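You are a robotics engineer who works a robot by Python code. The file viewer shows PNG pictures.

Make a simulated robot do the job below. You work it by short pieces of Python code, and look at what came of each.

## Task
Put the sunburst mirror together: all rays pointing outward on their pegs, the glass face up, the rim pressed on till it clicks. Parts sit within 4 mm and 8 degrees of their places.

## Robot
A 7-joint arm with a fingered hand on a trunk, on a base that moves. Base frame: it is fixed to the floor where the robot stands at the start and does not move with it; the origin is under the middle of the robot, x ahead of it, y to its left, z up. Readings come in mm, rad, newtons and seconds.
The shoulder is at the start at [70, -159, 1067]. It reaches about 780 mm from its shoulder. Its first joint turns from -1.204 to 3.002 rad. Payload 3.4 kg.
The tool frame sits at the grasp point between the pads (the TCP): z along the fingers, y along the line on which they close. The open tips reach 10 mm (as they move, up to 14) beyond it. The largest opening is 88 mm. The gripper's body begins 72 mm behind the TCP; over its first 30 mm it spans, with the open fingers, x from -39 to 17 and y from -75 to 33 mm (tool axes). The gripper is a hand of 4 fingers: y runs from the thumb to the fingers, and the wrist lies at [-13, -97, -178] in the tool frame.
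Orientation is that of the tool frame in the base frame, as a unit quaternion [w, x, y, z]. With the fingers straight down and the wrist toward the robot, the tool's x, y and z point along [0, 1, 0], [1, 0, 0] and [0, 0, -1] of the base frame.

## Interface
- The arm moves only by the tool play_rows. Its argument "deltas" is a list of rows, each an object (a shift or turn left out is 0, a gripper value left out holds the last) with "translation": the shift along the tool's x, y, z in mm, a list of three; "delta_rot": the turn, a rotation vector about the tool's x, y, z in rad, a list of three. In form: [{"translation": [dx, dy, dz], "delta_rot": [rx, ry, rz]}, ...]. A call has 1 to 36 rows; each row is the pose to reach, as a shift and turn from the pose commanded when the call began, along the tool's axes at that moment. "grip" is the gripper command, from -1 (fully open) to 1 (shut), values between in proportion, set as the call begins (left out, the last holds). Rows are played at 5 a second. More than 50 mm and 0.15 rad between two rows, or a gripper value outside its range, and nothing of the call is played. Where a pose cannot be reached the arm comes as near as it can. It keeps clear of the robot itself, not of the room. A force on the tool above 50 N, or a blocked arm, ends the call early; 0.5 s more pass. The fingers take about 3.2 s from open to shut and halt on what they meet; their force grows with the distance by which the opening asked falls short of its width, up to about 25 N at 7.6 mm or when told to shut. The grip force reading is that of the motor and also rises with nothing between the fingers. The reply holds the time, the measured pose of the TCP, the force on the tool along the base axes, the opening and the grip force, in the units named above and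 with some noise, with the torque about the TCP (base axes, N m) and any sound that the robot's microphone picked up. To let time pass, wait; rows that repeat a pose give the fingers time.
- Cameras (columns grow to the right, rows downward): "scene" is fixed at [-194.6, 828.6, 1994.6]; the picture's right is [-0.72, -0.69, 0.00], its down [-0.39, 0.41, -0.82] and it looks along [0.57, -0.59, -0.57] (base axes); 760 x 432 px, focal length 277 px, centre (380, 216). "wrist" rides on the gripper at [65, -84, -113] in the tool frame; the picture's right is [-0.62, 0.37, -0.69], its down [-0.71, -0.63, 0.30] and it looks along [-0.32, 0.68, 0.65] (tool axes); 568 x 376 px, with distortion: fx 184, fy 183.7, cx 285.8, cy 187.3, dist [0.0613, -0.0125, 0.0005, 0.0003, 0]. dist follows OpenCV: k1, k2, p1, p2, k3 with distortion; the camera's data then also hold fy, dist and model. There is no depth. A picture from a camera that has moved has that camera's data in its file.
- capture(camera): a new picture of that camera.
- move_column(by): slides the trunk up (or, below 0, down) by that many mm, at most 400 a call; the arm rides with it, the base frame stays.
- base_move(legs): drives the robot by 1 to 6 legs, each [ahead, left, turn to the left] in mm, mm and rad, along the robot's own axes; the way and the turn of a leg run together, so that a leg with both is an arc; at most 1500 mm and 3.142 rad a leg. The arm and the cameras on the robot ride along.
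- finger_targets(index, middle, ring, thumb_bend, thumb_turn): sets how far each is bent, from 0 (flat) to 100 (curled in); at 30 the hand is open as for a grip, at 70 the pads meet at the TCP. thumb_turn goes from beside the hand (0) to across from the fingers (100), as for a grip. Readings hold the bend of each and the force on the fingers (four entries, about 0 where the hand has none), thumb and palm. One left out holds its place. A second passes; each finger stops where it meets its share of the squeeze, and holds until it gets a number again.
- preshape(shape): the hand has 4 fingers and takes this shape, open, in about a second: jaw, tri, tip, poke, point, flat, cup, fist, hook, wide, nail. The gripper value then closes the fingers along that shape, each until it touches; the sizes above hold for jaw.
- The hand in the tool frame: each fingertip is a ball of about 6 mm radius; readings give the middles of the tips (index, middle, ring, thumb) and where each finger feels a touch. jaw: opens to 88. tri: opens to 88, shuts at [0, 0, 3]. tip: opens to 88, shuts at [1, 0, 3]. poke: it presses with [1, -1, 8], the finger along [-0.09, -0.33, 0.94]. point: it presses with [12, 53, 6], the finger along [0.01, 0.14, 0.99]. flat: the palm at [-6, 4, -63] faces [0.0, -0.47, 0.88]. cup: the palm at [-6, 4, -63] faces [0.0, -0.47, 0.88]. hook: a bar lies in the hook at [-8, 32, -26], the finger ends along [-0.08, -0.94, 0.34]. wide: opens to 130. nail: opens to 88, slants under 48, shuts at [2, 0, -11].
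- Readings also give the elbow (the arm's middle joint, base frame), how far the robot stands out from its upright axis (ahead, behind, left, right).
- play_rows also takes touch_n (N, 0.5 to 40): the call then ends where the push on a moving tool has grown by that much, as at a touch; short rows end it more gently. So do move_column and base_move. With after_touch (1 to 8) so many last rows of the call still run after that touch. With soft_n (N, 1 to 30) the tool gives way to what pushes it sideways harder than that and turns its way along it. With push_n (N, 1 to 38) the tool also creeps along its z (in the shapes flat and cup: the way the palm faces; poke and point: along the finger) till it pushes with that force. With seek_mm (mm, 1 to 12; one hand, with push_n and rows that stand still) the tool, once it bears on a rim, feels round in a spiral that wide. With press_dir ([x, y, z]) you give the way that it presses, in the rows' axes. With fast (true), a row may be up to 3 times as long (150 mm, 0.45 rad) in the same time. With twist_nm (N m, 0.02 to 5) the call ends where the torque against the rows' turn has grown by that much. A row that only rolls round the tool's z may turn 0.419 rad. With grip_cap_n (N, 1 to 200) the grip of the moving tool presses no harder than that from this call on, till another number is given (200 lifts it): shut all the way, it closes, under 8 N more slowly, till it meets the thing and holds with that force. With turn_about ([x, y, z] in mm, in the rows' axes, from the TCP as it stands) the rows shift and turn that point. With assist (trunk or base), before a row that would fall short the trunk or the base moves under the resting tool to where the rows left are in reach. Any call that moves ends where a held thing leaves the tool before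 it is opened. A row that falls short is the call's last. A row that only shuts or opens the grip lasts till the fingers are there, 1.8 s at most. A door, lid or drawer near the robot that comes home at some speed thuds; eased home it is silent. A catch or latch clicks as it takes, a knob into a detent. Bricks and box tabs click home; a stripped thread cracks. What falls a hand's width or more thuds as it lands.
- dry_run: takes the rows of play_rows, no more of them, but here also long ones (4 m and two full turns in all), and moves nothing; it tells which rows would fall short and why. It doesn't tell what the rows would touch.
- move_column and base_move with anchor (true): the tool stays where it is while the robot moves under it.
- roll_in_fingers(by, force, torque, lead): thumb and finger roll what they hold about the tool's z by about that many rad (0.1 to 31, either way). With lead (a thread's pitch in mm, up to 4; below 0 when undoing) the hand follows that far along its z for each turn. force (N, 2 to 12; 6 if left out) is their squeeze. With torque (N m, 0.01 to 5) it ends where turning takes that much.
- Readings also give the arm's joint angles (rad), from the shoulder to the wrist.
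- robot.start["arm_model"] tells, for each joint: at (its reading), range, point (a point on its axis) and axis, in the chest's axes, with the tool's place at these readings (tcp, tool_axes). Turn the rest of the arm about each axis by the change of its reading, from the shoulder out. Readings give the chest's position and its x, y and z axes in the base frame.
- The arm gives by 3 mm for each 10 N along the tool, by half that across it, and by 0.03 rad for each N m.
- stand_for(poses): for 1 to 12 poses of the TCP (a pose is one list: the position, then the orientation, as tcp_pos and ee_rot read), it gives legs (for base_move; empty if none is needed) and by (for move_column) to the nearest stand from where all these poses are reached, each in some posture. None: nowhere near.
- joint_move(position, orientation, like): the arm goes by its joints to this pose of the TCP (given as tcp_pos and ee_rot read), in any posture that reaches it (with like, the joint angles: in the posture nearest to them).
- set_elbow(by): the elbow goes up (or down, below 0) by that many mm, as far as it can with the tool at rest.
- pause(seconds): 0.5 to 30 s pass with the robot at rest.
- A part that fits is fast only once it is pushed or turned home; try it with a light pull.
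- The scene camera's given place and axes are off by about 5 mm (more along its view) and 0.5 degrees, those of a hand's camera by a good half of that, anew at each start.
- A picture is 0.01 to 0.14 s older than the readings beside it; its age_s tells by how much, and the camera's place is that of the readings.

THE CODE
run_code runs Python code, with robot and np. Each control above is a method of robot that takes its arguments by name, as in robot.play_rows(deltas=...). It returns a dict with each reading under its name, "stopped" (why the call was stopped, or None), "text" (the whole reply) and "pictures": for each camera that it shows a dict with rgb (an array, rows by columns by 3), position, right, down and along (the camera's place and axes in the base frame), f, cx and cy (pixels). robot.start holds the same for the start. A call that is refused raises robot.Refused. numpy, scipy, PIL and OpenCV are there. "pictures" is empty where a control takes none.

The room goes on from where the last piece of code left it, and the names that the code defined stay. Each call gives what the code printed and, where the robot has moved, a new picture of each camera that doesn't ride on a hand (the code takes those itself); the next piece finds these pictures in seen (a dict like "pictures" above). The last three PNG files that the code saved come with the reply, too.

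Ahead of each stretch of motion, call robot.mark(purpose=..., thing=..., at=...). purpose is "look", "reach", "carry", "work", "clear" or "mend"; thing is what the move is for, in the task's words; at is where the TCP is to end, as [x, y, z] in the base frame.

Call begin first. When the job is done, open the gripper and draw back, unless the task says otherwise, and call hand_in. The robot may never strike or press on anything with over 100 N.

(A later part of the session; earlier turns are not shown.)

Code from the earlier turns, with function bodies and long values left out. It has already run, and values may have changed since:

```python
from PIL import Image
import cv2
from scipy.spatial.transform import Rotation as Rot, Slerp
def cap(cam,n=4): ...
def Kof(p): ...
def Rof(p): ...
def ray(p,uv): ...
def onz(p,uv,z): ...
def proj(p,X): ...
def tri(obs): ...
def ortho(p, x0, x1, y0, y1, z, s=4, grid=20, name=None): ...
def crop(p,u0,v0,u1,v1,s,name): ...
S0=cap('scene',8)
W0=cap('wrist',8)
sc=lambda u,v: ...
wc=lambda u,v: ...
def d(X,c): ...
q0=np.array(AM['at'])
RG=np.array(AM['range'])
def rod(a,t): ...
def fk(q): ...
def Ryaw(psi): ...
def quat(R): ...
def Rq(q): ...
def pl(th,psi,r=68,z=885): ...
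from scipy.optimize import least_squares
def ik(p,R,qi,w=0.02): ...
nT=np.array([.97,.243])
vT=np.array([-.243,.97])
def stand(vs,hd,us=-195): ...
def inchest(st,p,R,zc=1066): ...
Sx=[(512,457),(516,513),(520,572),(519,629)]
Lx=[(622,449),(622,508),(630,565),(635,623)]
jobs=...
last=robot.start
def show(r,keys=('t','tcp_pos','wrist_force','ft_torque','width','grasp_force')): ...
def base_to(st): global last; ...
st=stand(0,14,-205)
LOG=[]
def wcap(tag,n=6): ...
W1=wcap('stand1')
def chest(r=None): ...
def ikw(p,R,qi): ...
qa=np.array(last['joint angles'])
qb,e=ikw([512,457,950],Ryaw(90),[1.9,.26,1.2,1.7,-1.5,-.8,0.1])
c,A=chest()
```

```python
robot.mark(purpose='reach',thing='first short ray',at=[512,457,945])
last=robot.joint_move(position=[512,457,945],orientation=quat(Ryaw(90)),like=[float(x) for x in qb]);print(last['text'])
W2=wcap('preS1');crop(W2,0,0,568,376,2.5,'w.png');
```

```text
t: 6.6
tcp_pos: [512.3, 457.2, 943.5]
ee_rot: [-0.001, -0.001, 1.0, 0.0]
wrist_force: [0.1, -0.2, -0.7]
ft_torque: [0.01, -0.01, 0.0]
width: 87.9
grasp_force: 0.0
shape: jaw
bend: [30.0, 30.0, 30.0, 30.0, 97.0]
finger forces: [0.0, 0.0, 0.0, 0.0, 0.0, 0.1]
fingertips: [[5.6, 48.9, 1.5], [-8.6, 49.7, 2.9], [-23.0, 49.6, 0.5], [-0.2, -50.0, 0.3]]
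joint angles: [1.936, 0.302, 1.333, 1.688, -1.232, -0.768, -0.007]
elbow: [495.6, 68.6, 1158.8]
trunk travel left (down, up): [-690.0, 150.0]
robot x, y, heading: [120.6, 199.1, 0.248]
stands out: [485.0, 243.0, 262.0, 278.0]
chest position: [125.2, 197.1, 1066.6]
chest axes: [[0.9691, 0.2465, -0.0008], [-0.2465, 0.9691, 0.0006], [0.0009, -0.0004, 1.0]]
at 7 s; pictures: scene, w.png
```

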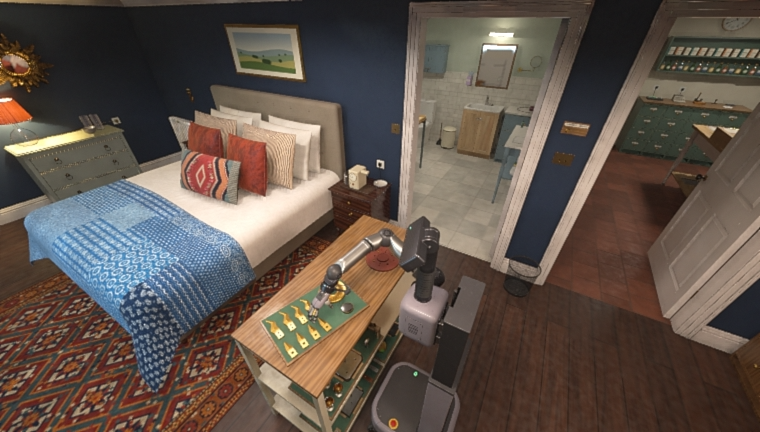

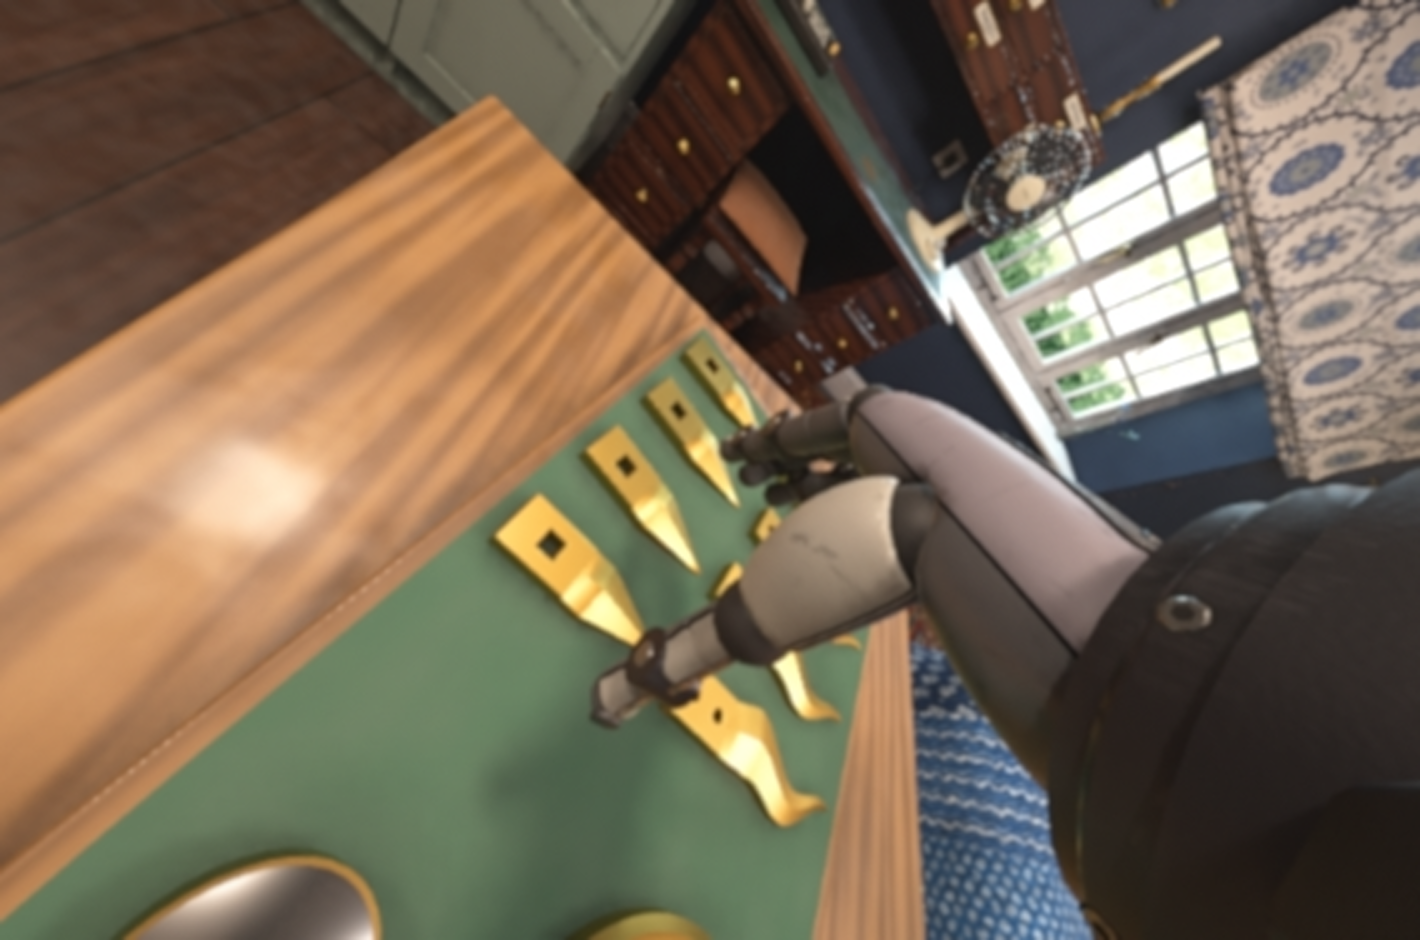

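```python
crop(W2,185,160,295,270,10,'a.png')
for a,b in [((641,762),(551,543)),((574,808),(626,466)),((504,859),(679,410)),((435,916),(713,365)),((585,1182),(492,96))]:
    print(tri([(S0,sc(*a)),(W2,wc(*b))]))
ortho(W2,440,740,330,670,868,s=4,grid=20,name='b.png');
crop(W1,85,250,245,376,8,'c.png');
```

```text
(array([490.782, 459.125, 876.735]), [array([0.2, 0.1]), array([1. , 0.2])])
(array([495.825, 515.559, 875.633]), [array([0.3, 0.2]), array([1.3, 0.4])])
(array([499.598, 573.2  , 874.972]), [array([0.3, 0.2]), array([1. , 0.3])])
(array([499.245, 629.587, 873.807]), [array([0.2, 0.2]), array([0.8, 0.3])])
(array([300.444, 653.698, 848.208]), [array([-0.4, -0.1]), array([-1. , -0.5])])
at 7 s; pictures: a.png, b.png, c.png
```

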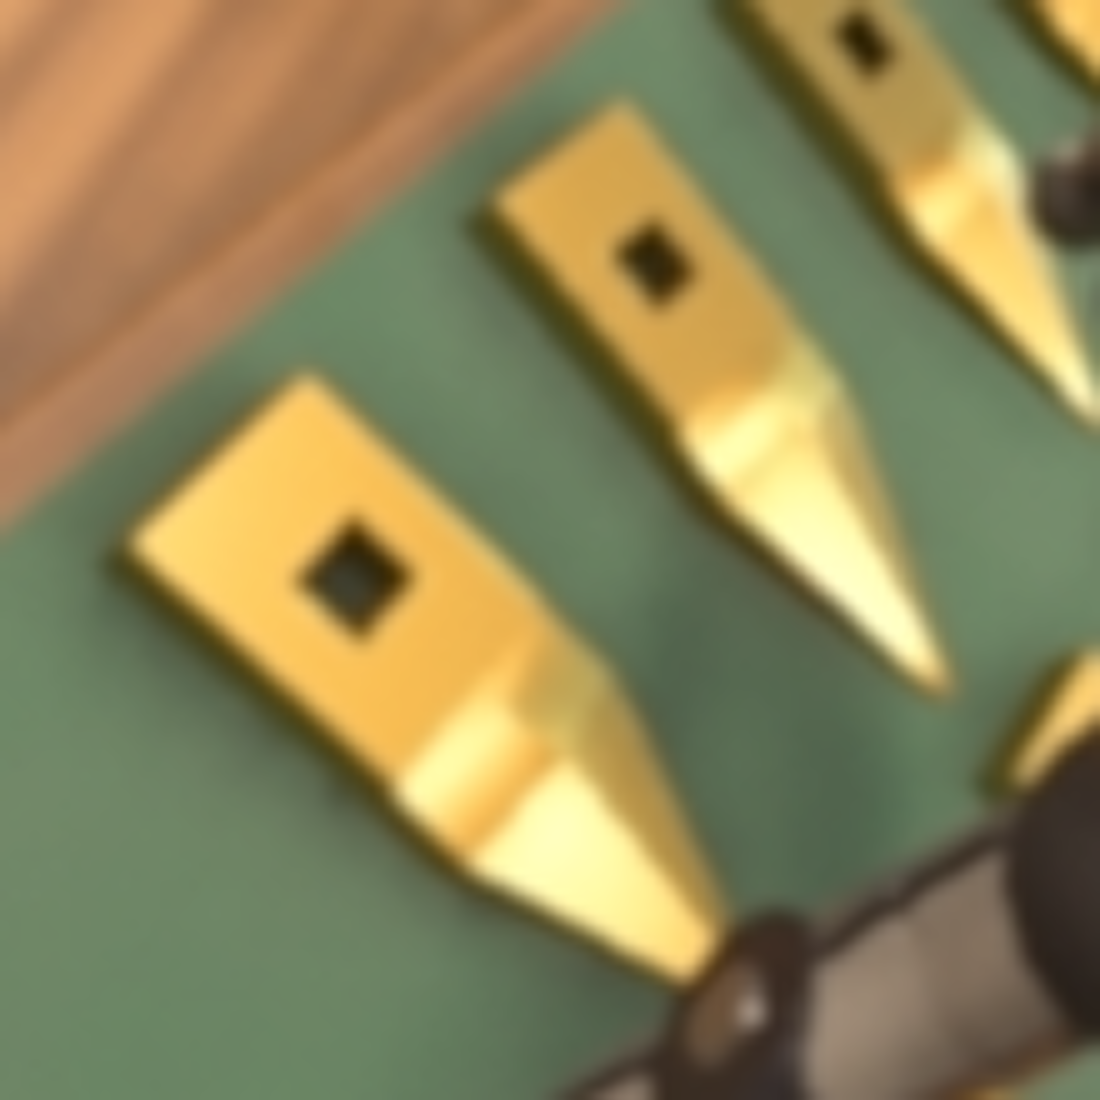

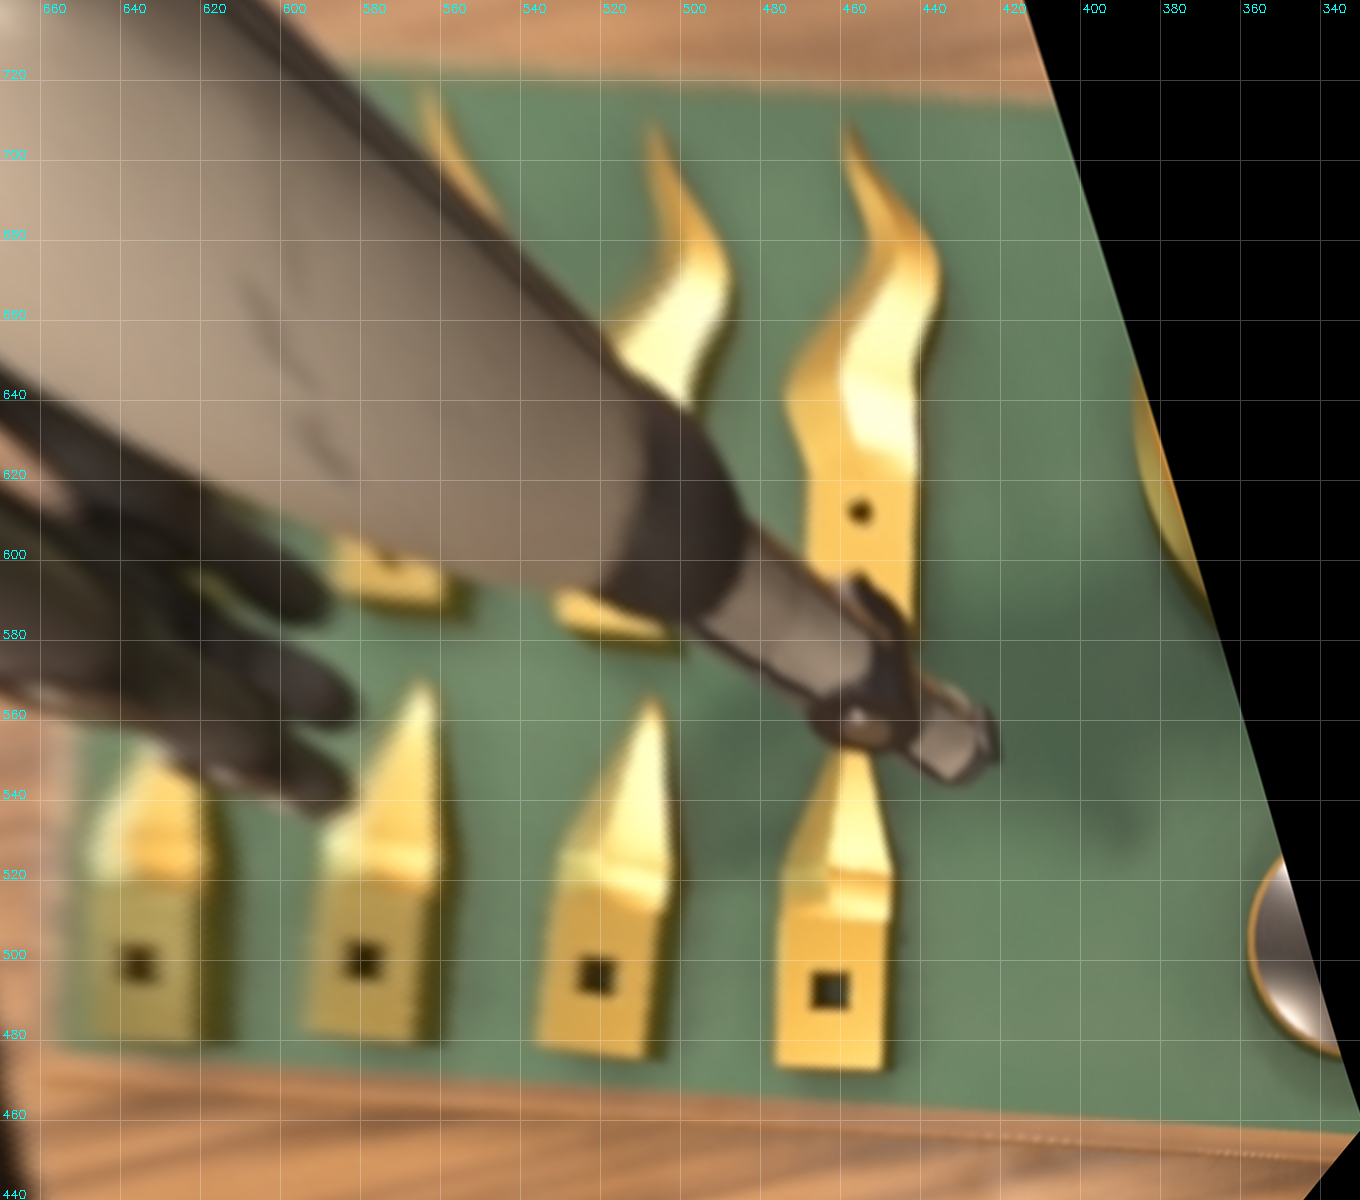

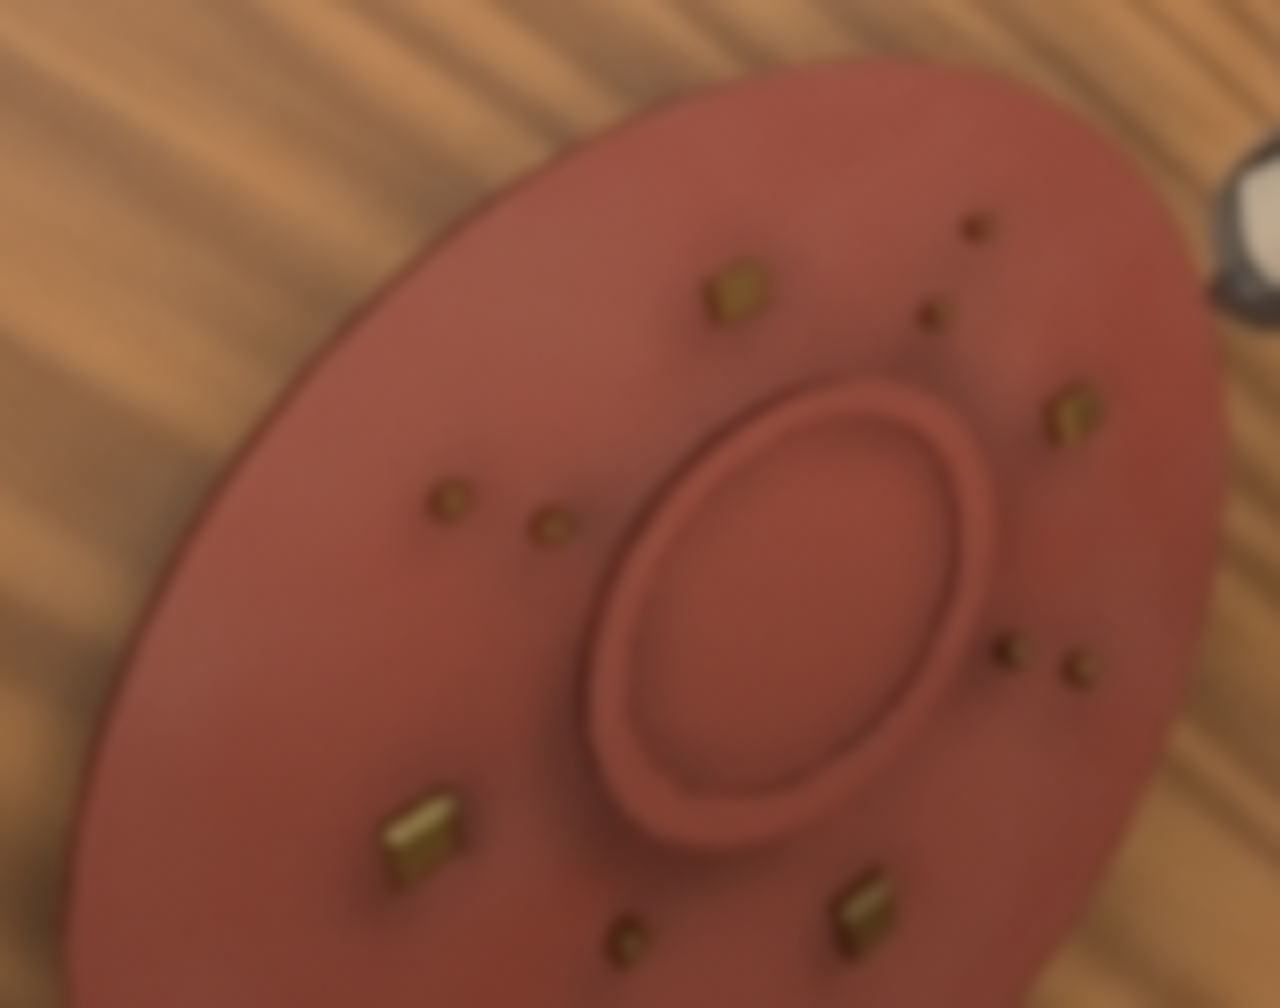

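```python
CMD=[np.array([512,457,945.]),Ryaw(90)]
def sync():
    CMD[0]=np.array(last['tcp_pos'],float);CMD[1]=Rq(last['ee_rot'])
def rows_of(poses):
    p0,R0=CMD
    return [{'translation':[float(x) for x in R0.T@(np.array(p)-p0)],'delta_rot':[float(x) for x in Rot.from_matrix(R0.T@R).as_rotvec()]} for p,R in poses]
def play(poses,**kw):
    global last
    last=robot.play_rows(deltas=rows_of(poses),**kw)
    if last['stopped'] or 'push_n' in kw or 'soft_n' in kw:
        CMD[0]=np.array(last['tcp_pos'],float);CMD[1]=poses[-1][1] if np.linalg.norm(Rot.from_matrix(Rq(last['ee_rot']).T@poses[-1][1]).as_rotvec())<.02 else Rq(last['ee_rot'])
    else: CMD[0]=np.array(poses[-1][0],float);CMD[1]=poses[-1][1]
    return last
def line(p,R=None,step=25,rstep=.12,n=None):
    p0,R0=CMD;R=R0 if R is None else R;p=np.array(p,float)
    rv=Rot.from_matrix(R0.T@R).as_rotvec()
    n=n or max(1,int(np.ceil(max(np.linalg.norm(p-p0)/step,np.linalg.norm(rv)/rstep))))
    return [(p0+(p-p0)*s,R0@Rot.from_rotvec(rv*s).as_matrix()) for s in np.arange(1,n+1)/n]
G=lambda w:1-2*w/88
robot.mark(purpose='reach',thing='first short ray',at=[503,460,905])
last=robot.preshape(shape='tri');print(last['fingertips'],last['bend'])
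play(line([503,460,905],Ryaw(88.5),n=7),grip=G(40));print(last['text'])
W3=wcap('preS1b');crop(W3,0,0,568,376,2.5,'w.png');crop(W3,190,130,340,270,8,'a.png');
```

```text
[[7.9, 48.5, 2.6], [-7.5, 49.6, 3.0], [-20.3, -6.1, -41.7], [-0.2, -50.0, 0.3]] [31.0, 30.0, 92.0, 30.0, 97.0]
t: 9.5
tcp_pos: [503.5, 460.0, 905.9]
ee_rot: [-0.001, 0.012, 1.0, 0.001]
wrist_force: [-0.7, -0.1, 0.0]
ft_torque: [-0.01, 0.0, 0.0]
width: 39.7
grasp_force: 0.0
shape: tri
bend: [51.0, 52.0, 95.0, 52.0, 100.0]
finger forces: [0.0, 0.1, 0.2, 0.1, 0.1, 0.0]
fingertips: [[7.3, 26.2, 3.2], [-6.6, 26.0, 3.5], [-21.1, -6.4, -46.4], [0.4, -26.2, 2.9]]
joint angles: [1.925, 0.272, 1.237, 1.737, -1.326, -0.651, 0.105]
elbow: [499.4, 76.2, 1155.5]
joints allow a turn about the tool's z of: [1.92, -1.92]
trunk travel left (down, up): [-690.0, 150.0]
robot x, y, heading: [120.6, 199.1, 0.248]
stands out: [476.0, 243.0, 262.0, 271.0]
chest position: [125.2, 197.1, 1066.6]
chest axes: [[0.9691, 0.2465, -0.0008], [-0.2465, 0.9691, 0.0006], [0.0009, -0.0004, 1.0]]
at 9 s; pictures: scene, w.png, a.png
```

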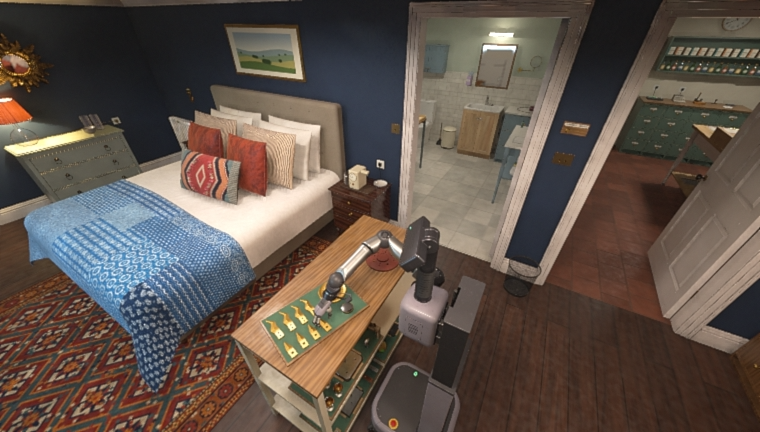

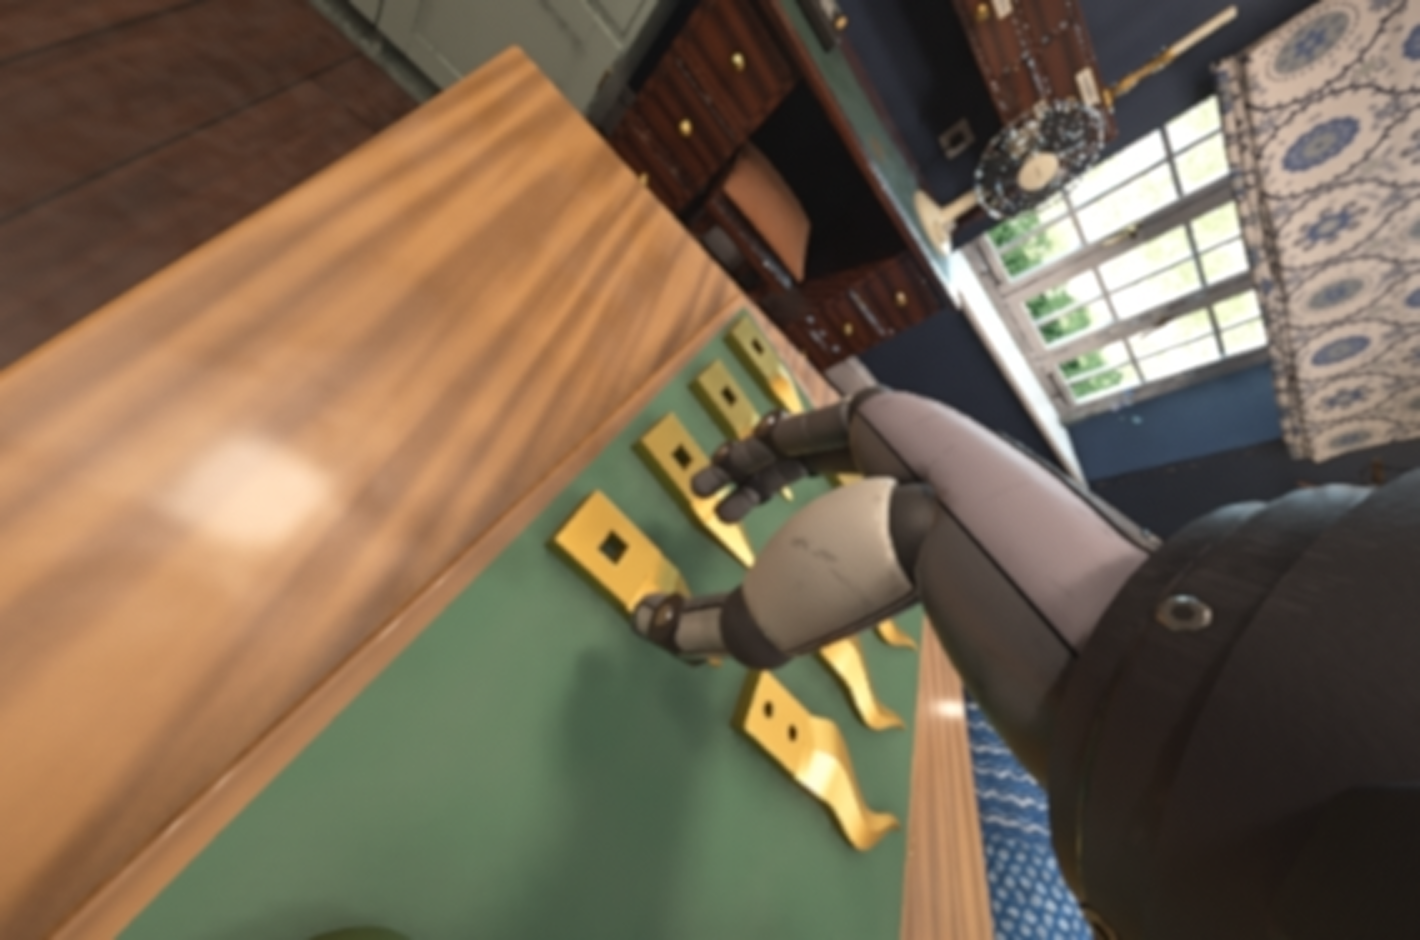

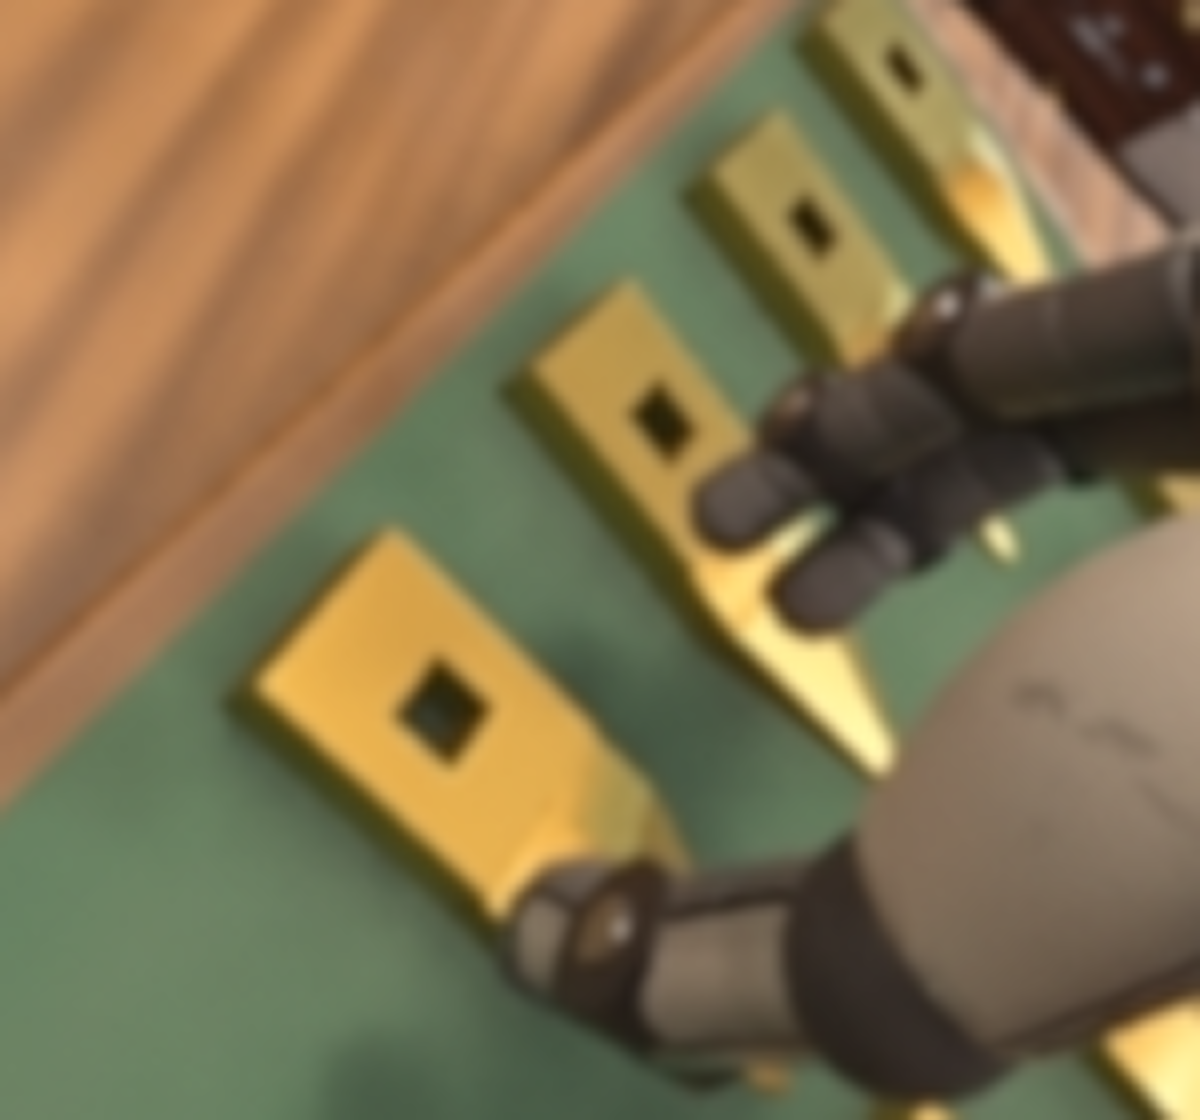

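```python
for p in LOG:
    R=Rq(p['rd']['ee_rot']);print(R.T@(p['position']-p['rd']['tcp_pos']),Rot.from_matrix(R.T@Rof(p)).as_rotvec())
def cc(u0,v0,s): return lambda u,v:(u0+(u+.5)/s-.5,v0+(v+.5)/s-.5)
def dark(p,uv,rad):
    g=p['rgb'][:,:,0].astype(float);u,v=uv
    for _ in range(4):
        Y,X=np.mgrid[int(v)-12:int(v)+13,int(u)-12:int(u)+13];d=np.hypot(X-u,Y-v);I=g[Y,X]
        bg=np.median(I[(d>rad-1)&(d<=rad+.5)]);w=np.clip(bg-I-.15*(bg-I[d<rad].min()),0,None)*(d<=rad)
        u,v=(w*X).sum()/w.sum(),(w*Y).sum()/w.sum()
    return (u,v)
c0=cc(20,50,7);c1=cc(85,250,8);c2=cc(185,160,10);c3=cc(190,130,8)
OBS={}
def add(n,p,uv,s=.3): OBS.setdefault(n,[]).append((p,np.array(uv,float),s))
for n,a,b,s_ in [('q70',(616,233),(420,838),(922,362)),('q160',(414,464),None,(1004,381)),('q-20',(1001,446),(736,293),(950,309)),('q-110',(877,665),(862,915),(1030,328))]:
    pass
def toolw(p,X): return np.array(p['rd']['tcp_pos'])+np.atleast_2d(X)@Rq(p['rd']['ee_rot']).T
im=crop(W3,190,130,340,270,8,'a.png')
def circ(im,p,X,r,u0,v0,s,col=(255,0,0)):
    uv=proj(p,X)[0];dist=np.linalg.norm(X-p['position'])
    cv2.circle(im,(int((uv[0]-u0+.5)*s),int((uv[1]-v0+.5)*s)),int(r*184/dist*s),col,1)
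for X in toolw(W3,np.array(W3['rd']['fingertips'])): circ(im,W3,X,6,190,130,8)
Image.fromarray(im).save('a.png')
im=crop(W2,210,150,330,300,8,'b.png')
for X in toolw(W2,np.array(W2['rd']['fingertips'])): circ(im,W2,X,6,210,150,8)
Image.fromarray(im).save('b.png')
ortho(W1,490,760,-180,90,866,s=4,grid=20,name='c.png');
for a,b in [(c2(355,577),c3(444,711)),(c2(655,262),c3(663,421)),(c2(865,41),c3(813,226)),(wc(717,715),wc(792,733))]:
    print(tri([(W2,dark(W2,a,6)),(W3,dark(W3,b,6))]))
```

```text
[  68.22   -83.1   -112.907] [-0.785  0.764  2.243]
[  66.01   -83.566 -113.938] [-0.786  0.762  2.24 ]
[  64.395  -84.272 -112.872] [-0.788  0.76   2.242]
[  65.248  -83.062 -112.733] [-0.786  0.761  2.24 ]
(array([490.352, 459.951, 874.552]), [array([ 0.1, -0.7]), array([-0.1,  0.8])])
(array([493.628, 515.556, 875.279]), [array([-0. , -0.5]), array([0. , 0.6])])
(array([497.298, 572.037, 874.827]), [array([-0.1, -0.4]), array([0.1, 0.5])])
(array([606.864, 453.096, 873.713]), [array([ 0.2, -0.8]), array([-0.2,  0.9])])
at 9 s; pictures: a.png, b.png, c.png
```

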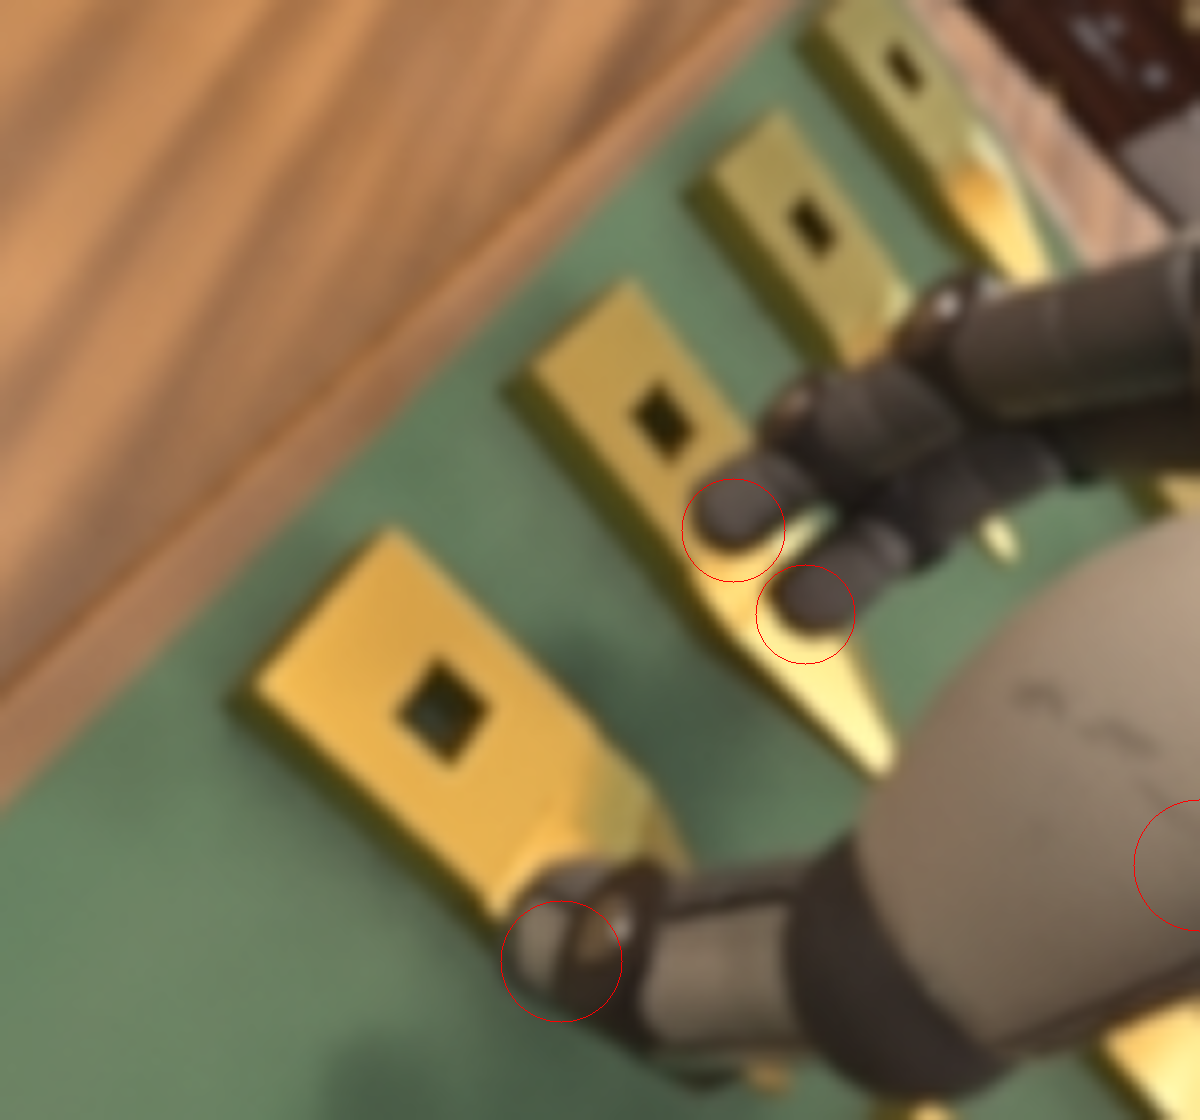

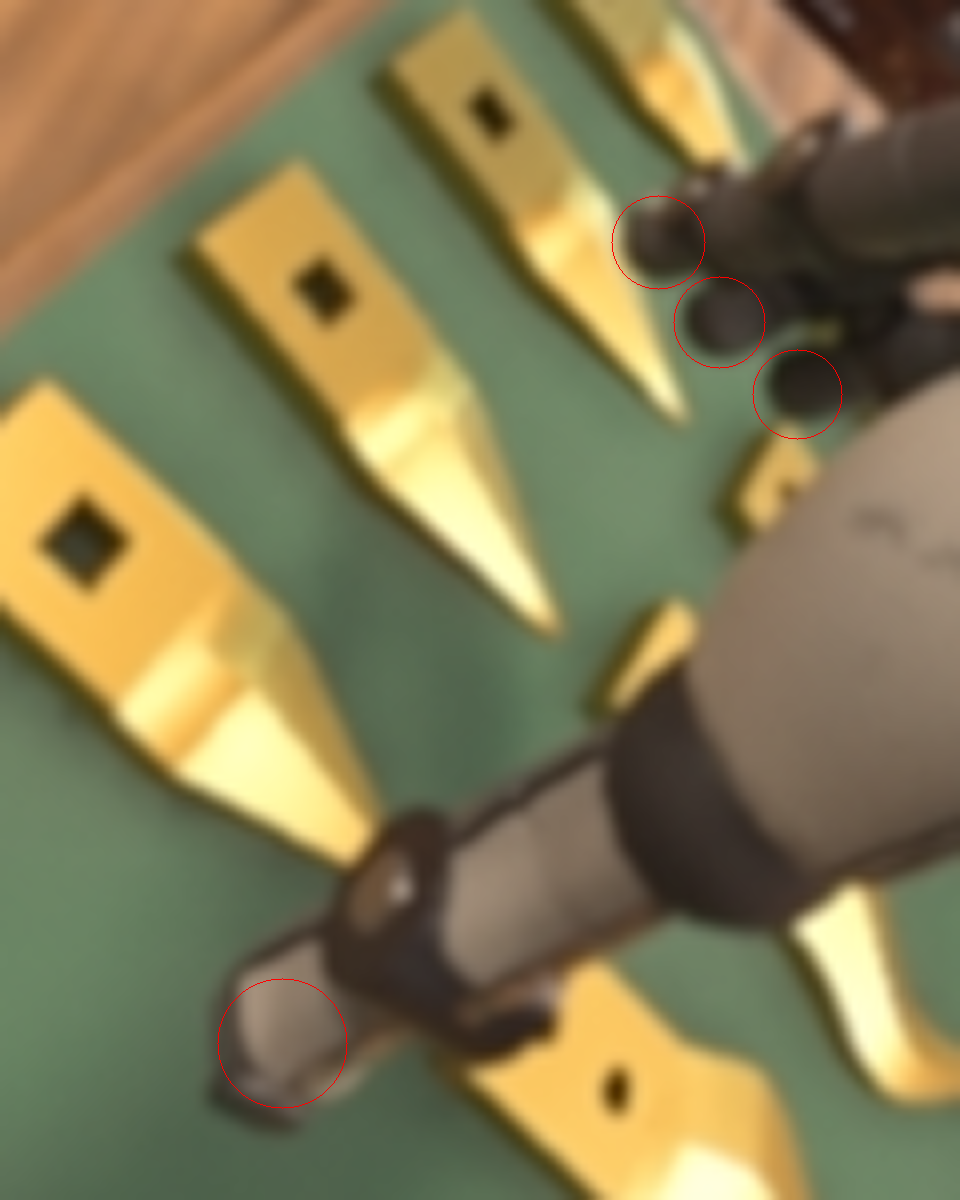

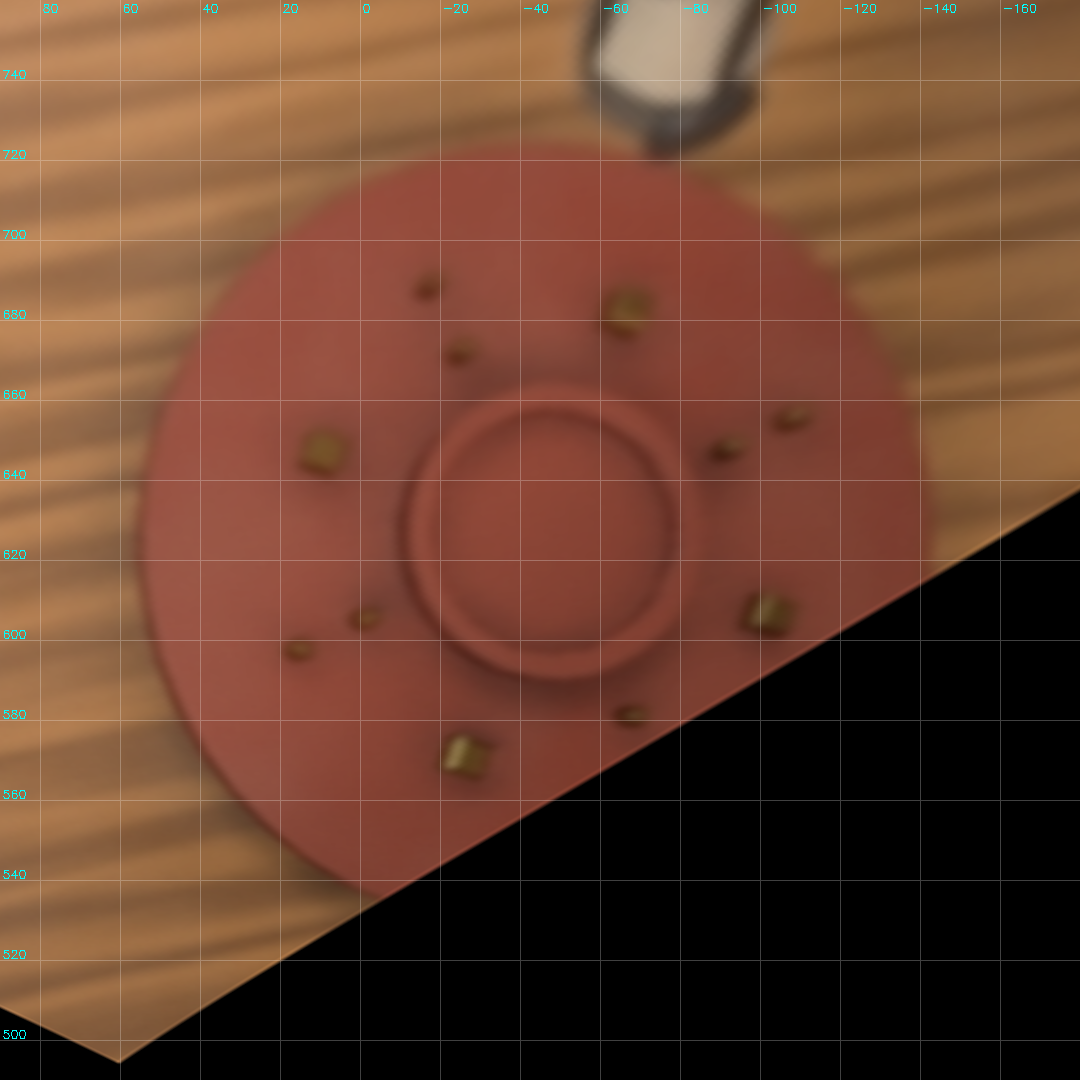

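```python
R=Ryaw(88.7)
robot.mark(purpose='reach',thing='first short ray',at=[502,459.7,877])
zs=[900,895,890,886,883,881,880,879,878,877,876,875,874,873,872,871]
play([(np.array([502,459.7,z]),R) for z in zs],touch_n=2.5);print(last['text'])
W4=wcap('touchS1');crop(W4,190,130,340,270,8,'a.png');
```

```text
t: 13.1
tcp_pos: [502.0, 457.8, 872.2]
ee_rot: [-0.001, 0.012, 1.0, 0.002]
wrist_force: [0.4, 1.4, 1.6]
ft_torque: [0.03, 0.04, -0.02]
width: 39.7
grasp_force: 0.1
shape: tri
bend: [51.0, 52.0, 95.0, 52.0, 100.0]
finger forces: [1.0, 0.1, 0.0, 0.0, 0.5, 0.0]
fingertips: [[7.3, 26.2, 3.2], [-6.6, 26.0, 3.5], [-21.1, -6.4, -46.4], [-0.1, -26.5, 2.1]]
touch: [[11.7, 27.6, 10.8], -, -, [2.4, -30.1, 10.7]]
joint angles: [1.881, 0.257, 1.183, 1.742, -1.401, -0.585, 0.143]
elbow: [502.2, 81.4, 1141.0]
joints allow a turn about the tool's z of: [2.094, -1.92]
trunk travel left (down, up): [-690.0, 150.0]
robot x, y, heading: [120.6, 199.1, 0.248]
stands out: [475.0, 243.0, 262.0, 267.0]
chest position: [123.8, 198.3, 1065.8]
chest axes: [[0.9691, 0.2466, -0.0007], [-0.2466, 0.9691, 0.0005], [0.0008, -0.0004, 1.0]]
at 13 s; pictures: scene, a.png
```

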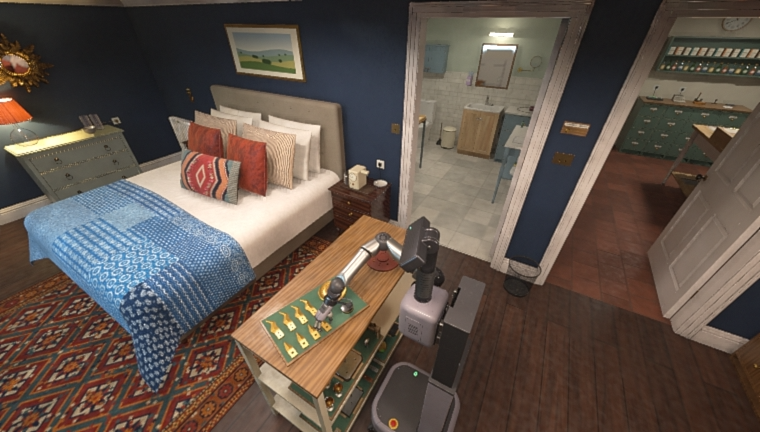

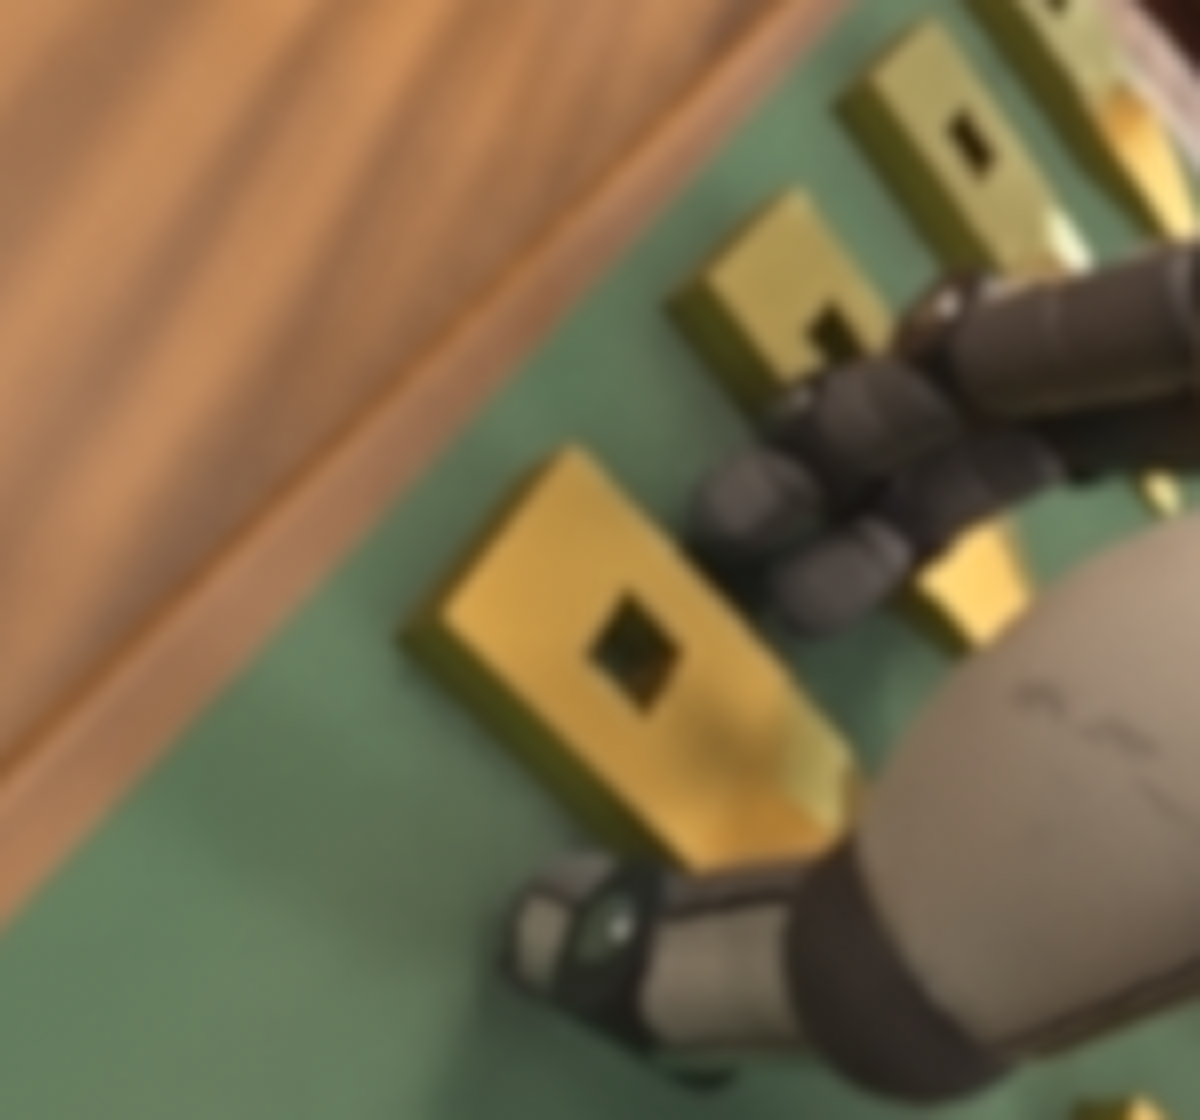

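```python
CT=np.array([65,-84,-113.]);CR=Rot.from_rotvec([-0.7862,0.7618,2.2413]).as_matrix()
def tcam(p):
    # camera in a z-up tool frame: X=tool y, Y=tool x, Z=-tool z
    M=Ryaw(0);q=dict(p);q['position']=M@CT;R=M@CR;q['right'],q['down'],q['along']=R.T;return q
T=tcam(W4);b=onz(T,c3(395,640),-10.8);print(b)
for z in (-4.8,-3.8,-2.8,-1.8): print(z,onz(T,c3(438,613),z),onz(T,c3(574,441),z),onz(T,c3(636,652),z))
print(tri([(W2,dark(W2,c2(355,577),6)),(W3,dark(W3,c3(444,711),7)),(W4,dark(W4,c3(636,652),8))]))
robot.mark(purpose='reach',thing='first short ray',at=[502,459.7,871.5])
play([(CMD[0],CMD[1])],grip=1,grip_cap_n=8);print(last['text'])
W5=wcap('gripS1');crop(W5,190,130,340,270,8,'a.png');
```

```text
[-10.533  28.659 -10.8  ]
-4.8 [-8.878 28.688 -4.8  ] [18.192 28.066 -4.8  ] [ 4.607  8.727 -4.8  ]
-3.8 [-9.515 28.997 -3.8  ] [17.324 28.38  -3.8  ] [ 3.855  9.205 -3.8  ]
-2.8 [-10.153  29.305  -2.8  ] [16.457 28.693 -2.8  ] [ 3.103  9.682 -2.8  ]
-1.8 [-10.791  29.613  -1.8  ] [15.589 29.007 -1.8  ] [ 2.35 10.16 -1.8 ]
(array([489.834, 459.243, 876.112]), [array([ 0. , -0.8]), array([0.1, 0.7]), array([-0.1,  0.3])])
t: 15.0
tcp_pos: [502.0, 458.1, 872.5]
ee_rot: [-0.001, 0.012, 1.0, 0.002]
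wrist_force: [0.5, 0.6, 3.1]
mean force: [0.1, 0.41, 2.69]
ft_torque: [0.0, 0.01, 0.0]
width: 19.4
grasp_force: 7.9
shape: tri
bend: [61.0, 62.0, 99.0, 60.0, 100.0]
finger forces: [6.3, 3.7, 0.0, 0.1, 9.4, 0.0]
fingertips: [[8.4, 15.0, 3.8], [-6.2, 14.5, 3.7], [-20.8, -5.4, -50.2], [-0.2, -19.4, 3.2]]
touch: [[6.7, 13.4, 5.3], [-7.5, 11.1, 2.5], -, [0.8, -16.6, 3.6]]
joint angles: [1.881, 0.255, 1.183, 1.74, -1.401, -0.586, 0.143]
elbow: [498.2, 86.2, 1138.5]
joints allow a turn about the tool's z of: [2.094, -1.92]
trunk travel left (down, up): [-690.0, 150.0]
robot x, y, heading: [120.6, 199.1, 0.248]
stands out: [475.0, 243.0, 262.0, 267.0]
chest position: [123.6, 198.2, 1065.8]
chest axes: [[0.9691, 0.2465, -0.0004], [-0.2465, 0.9691, 0.0006], [0.0006, -0.0004, 1.0]]
at 15 s; pictures: scene, a.png
```

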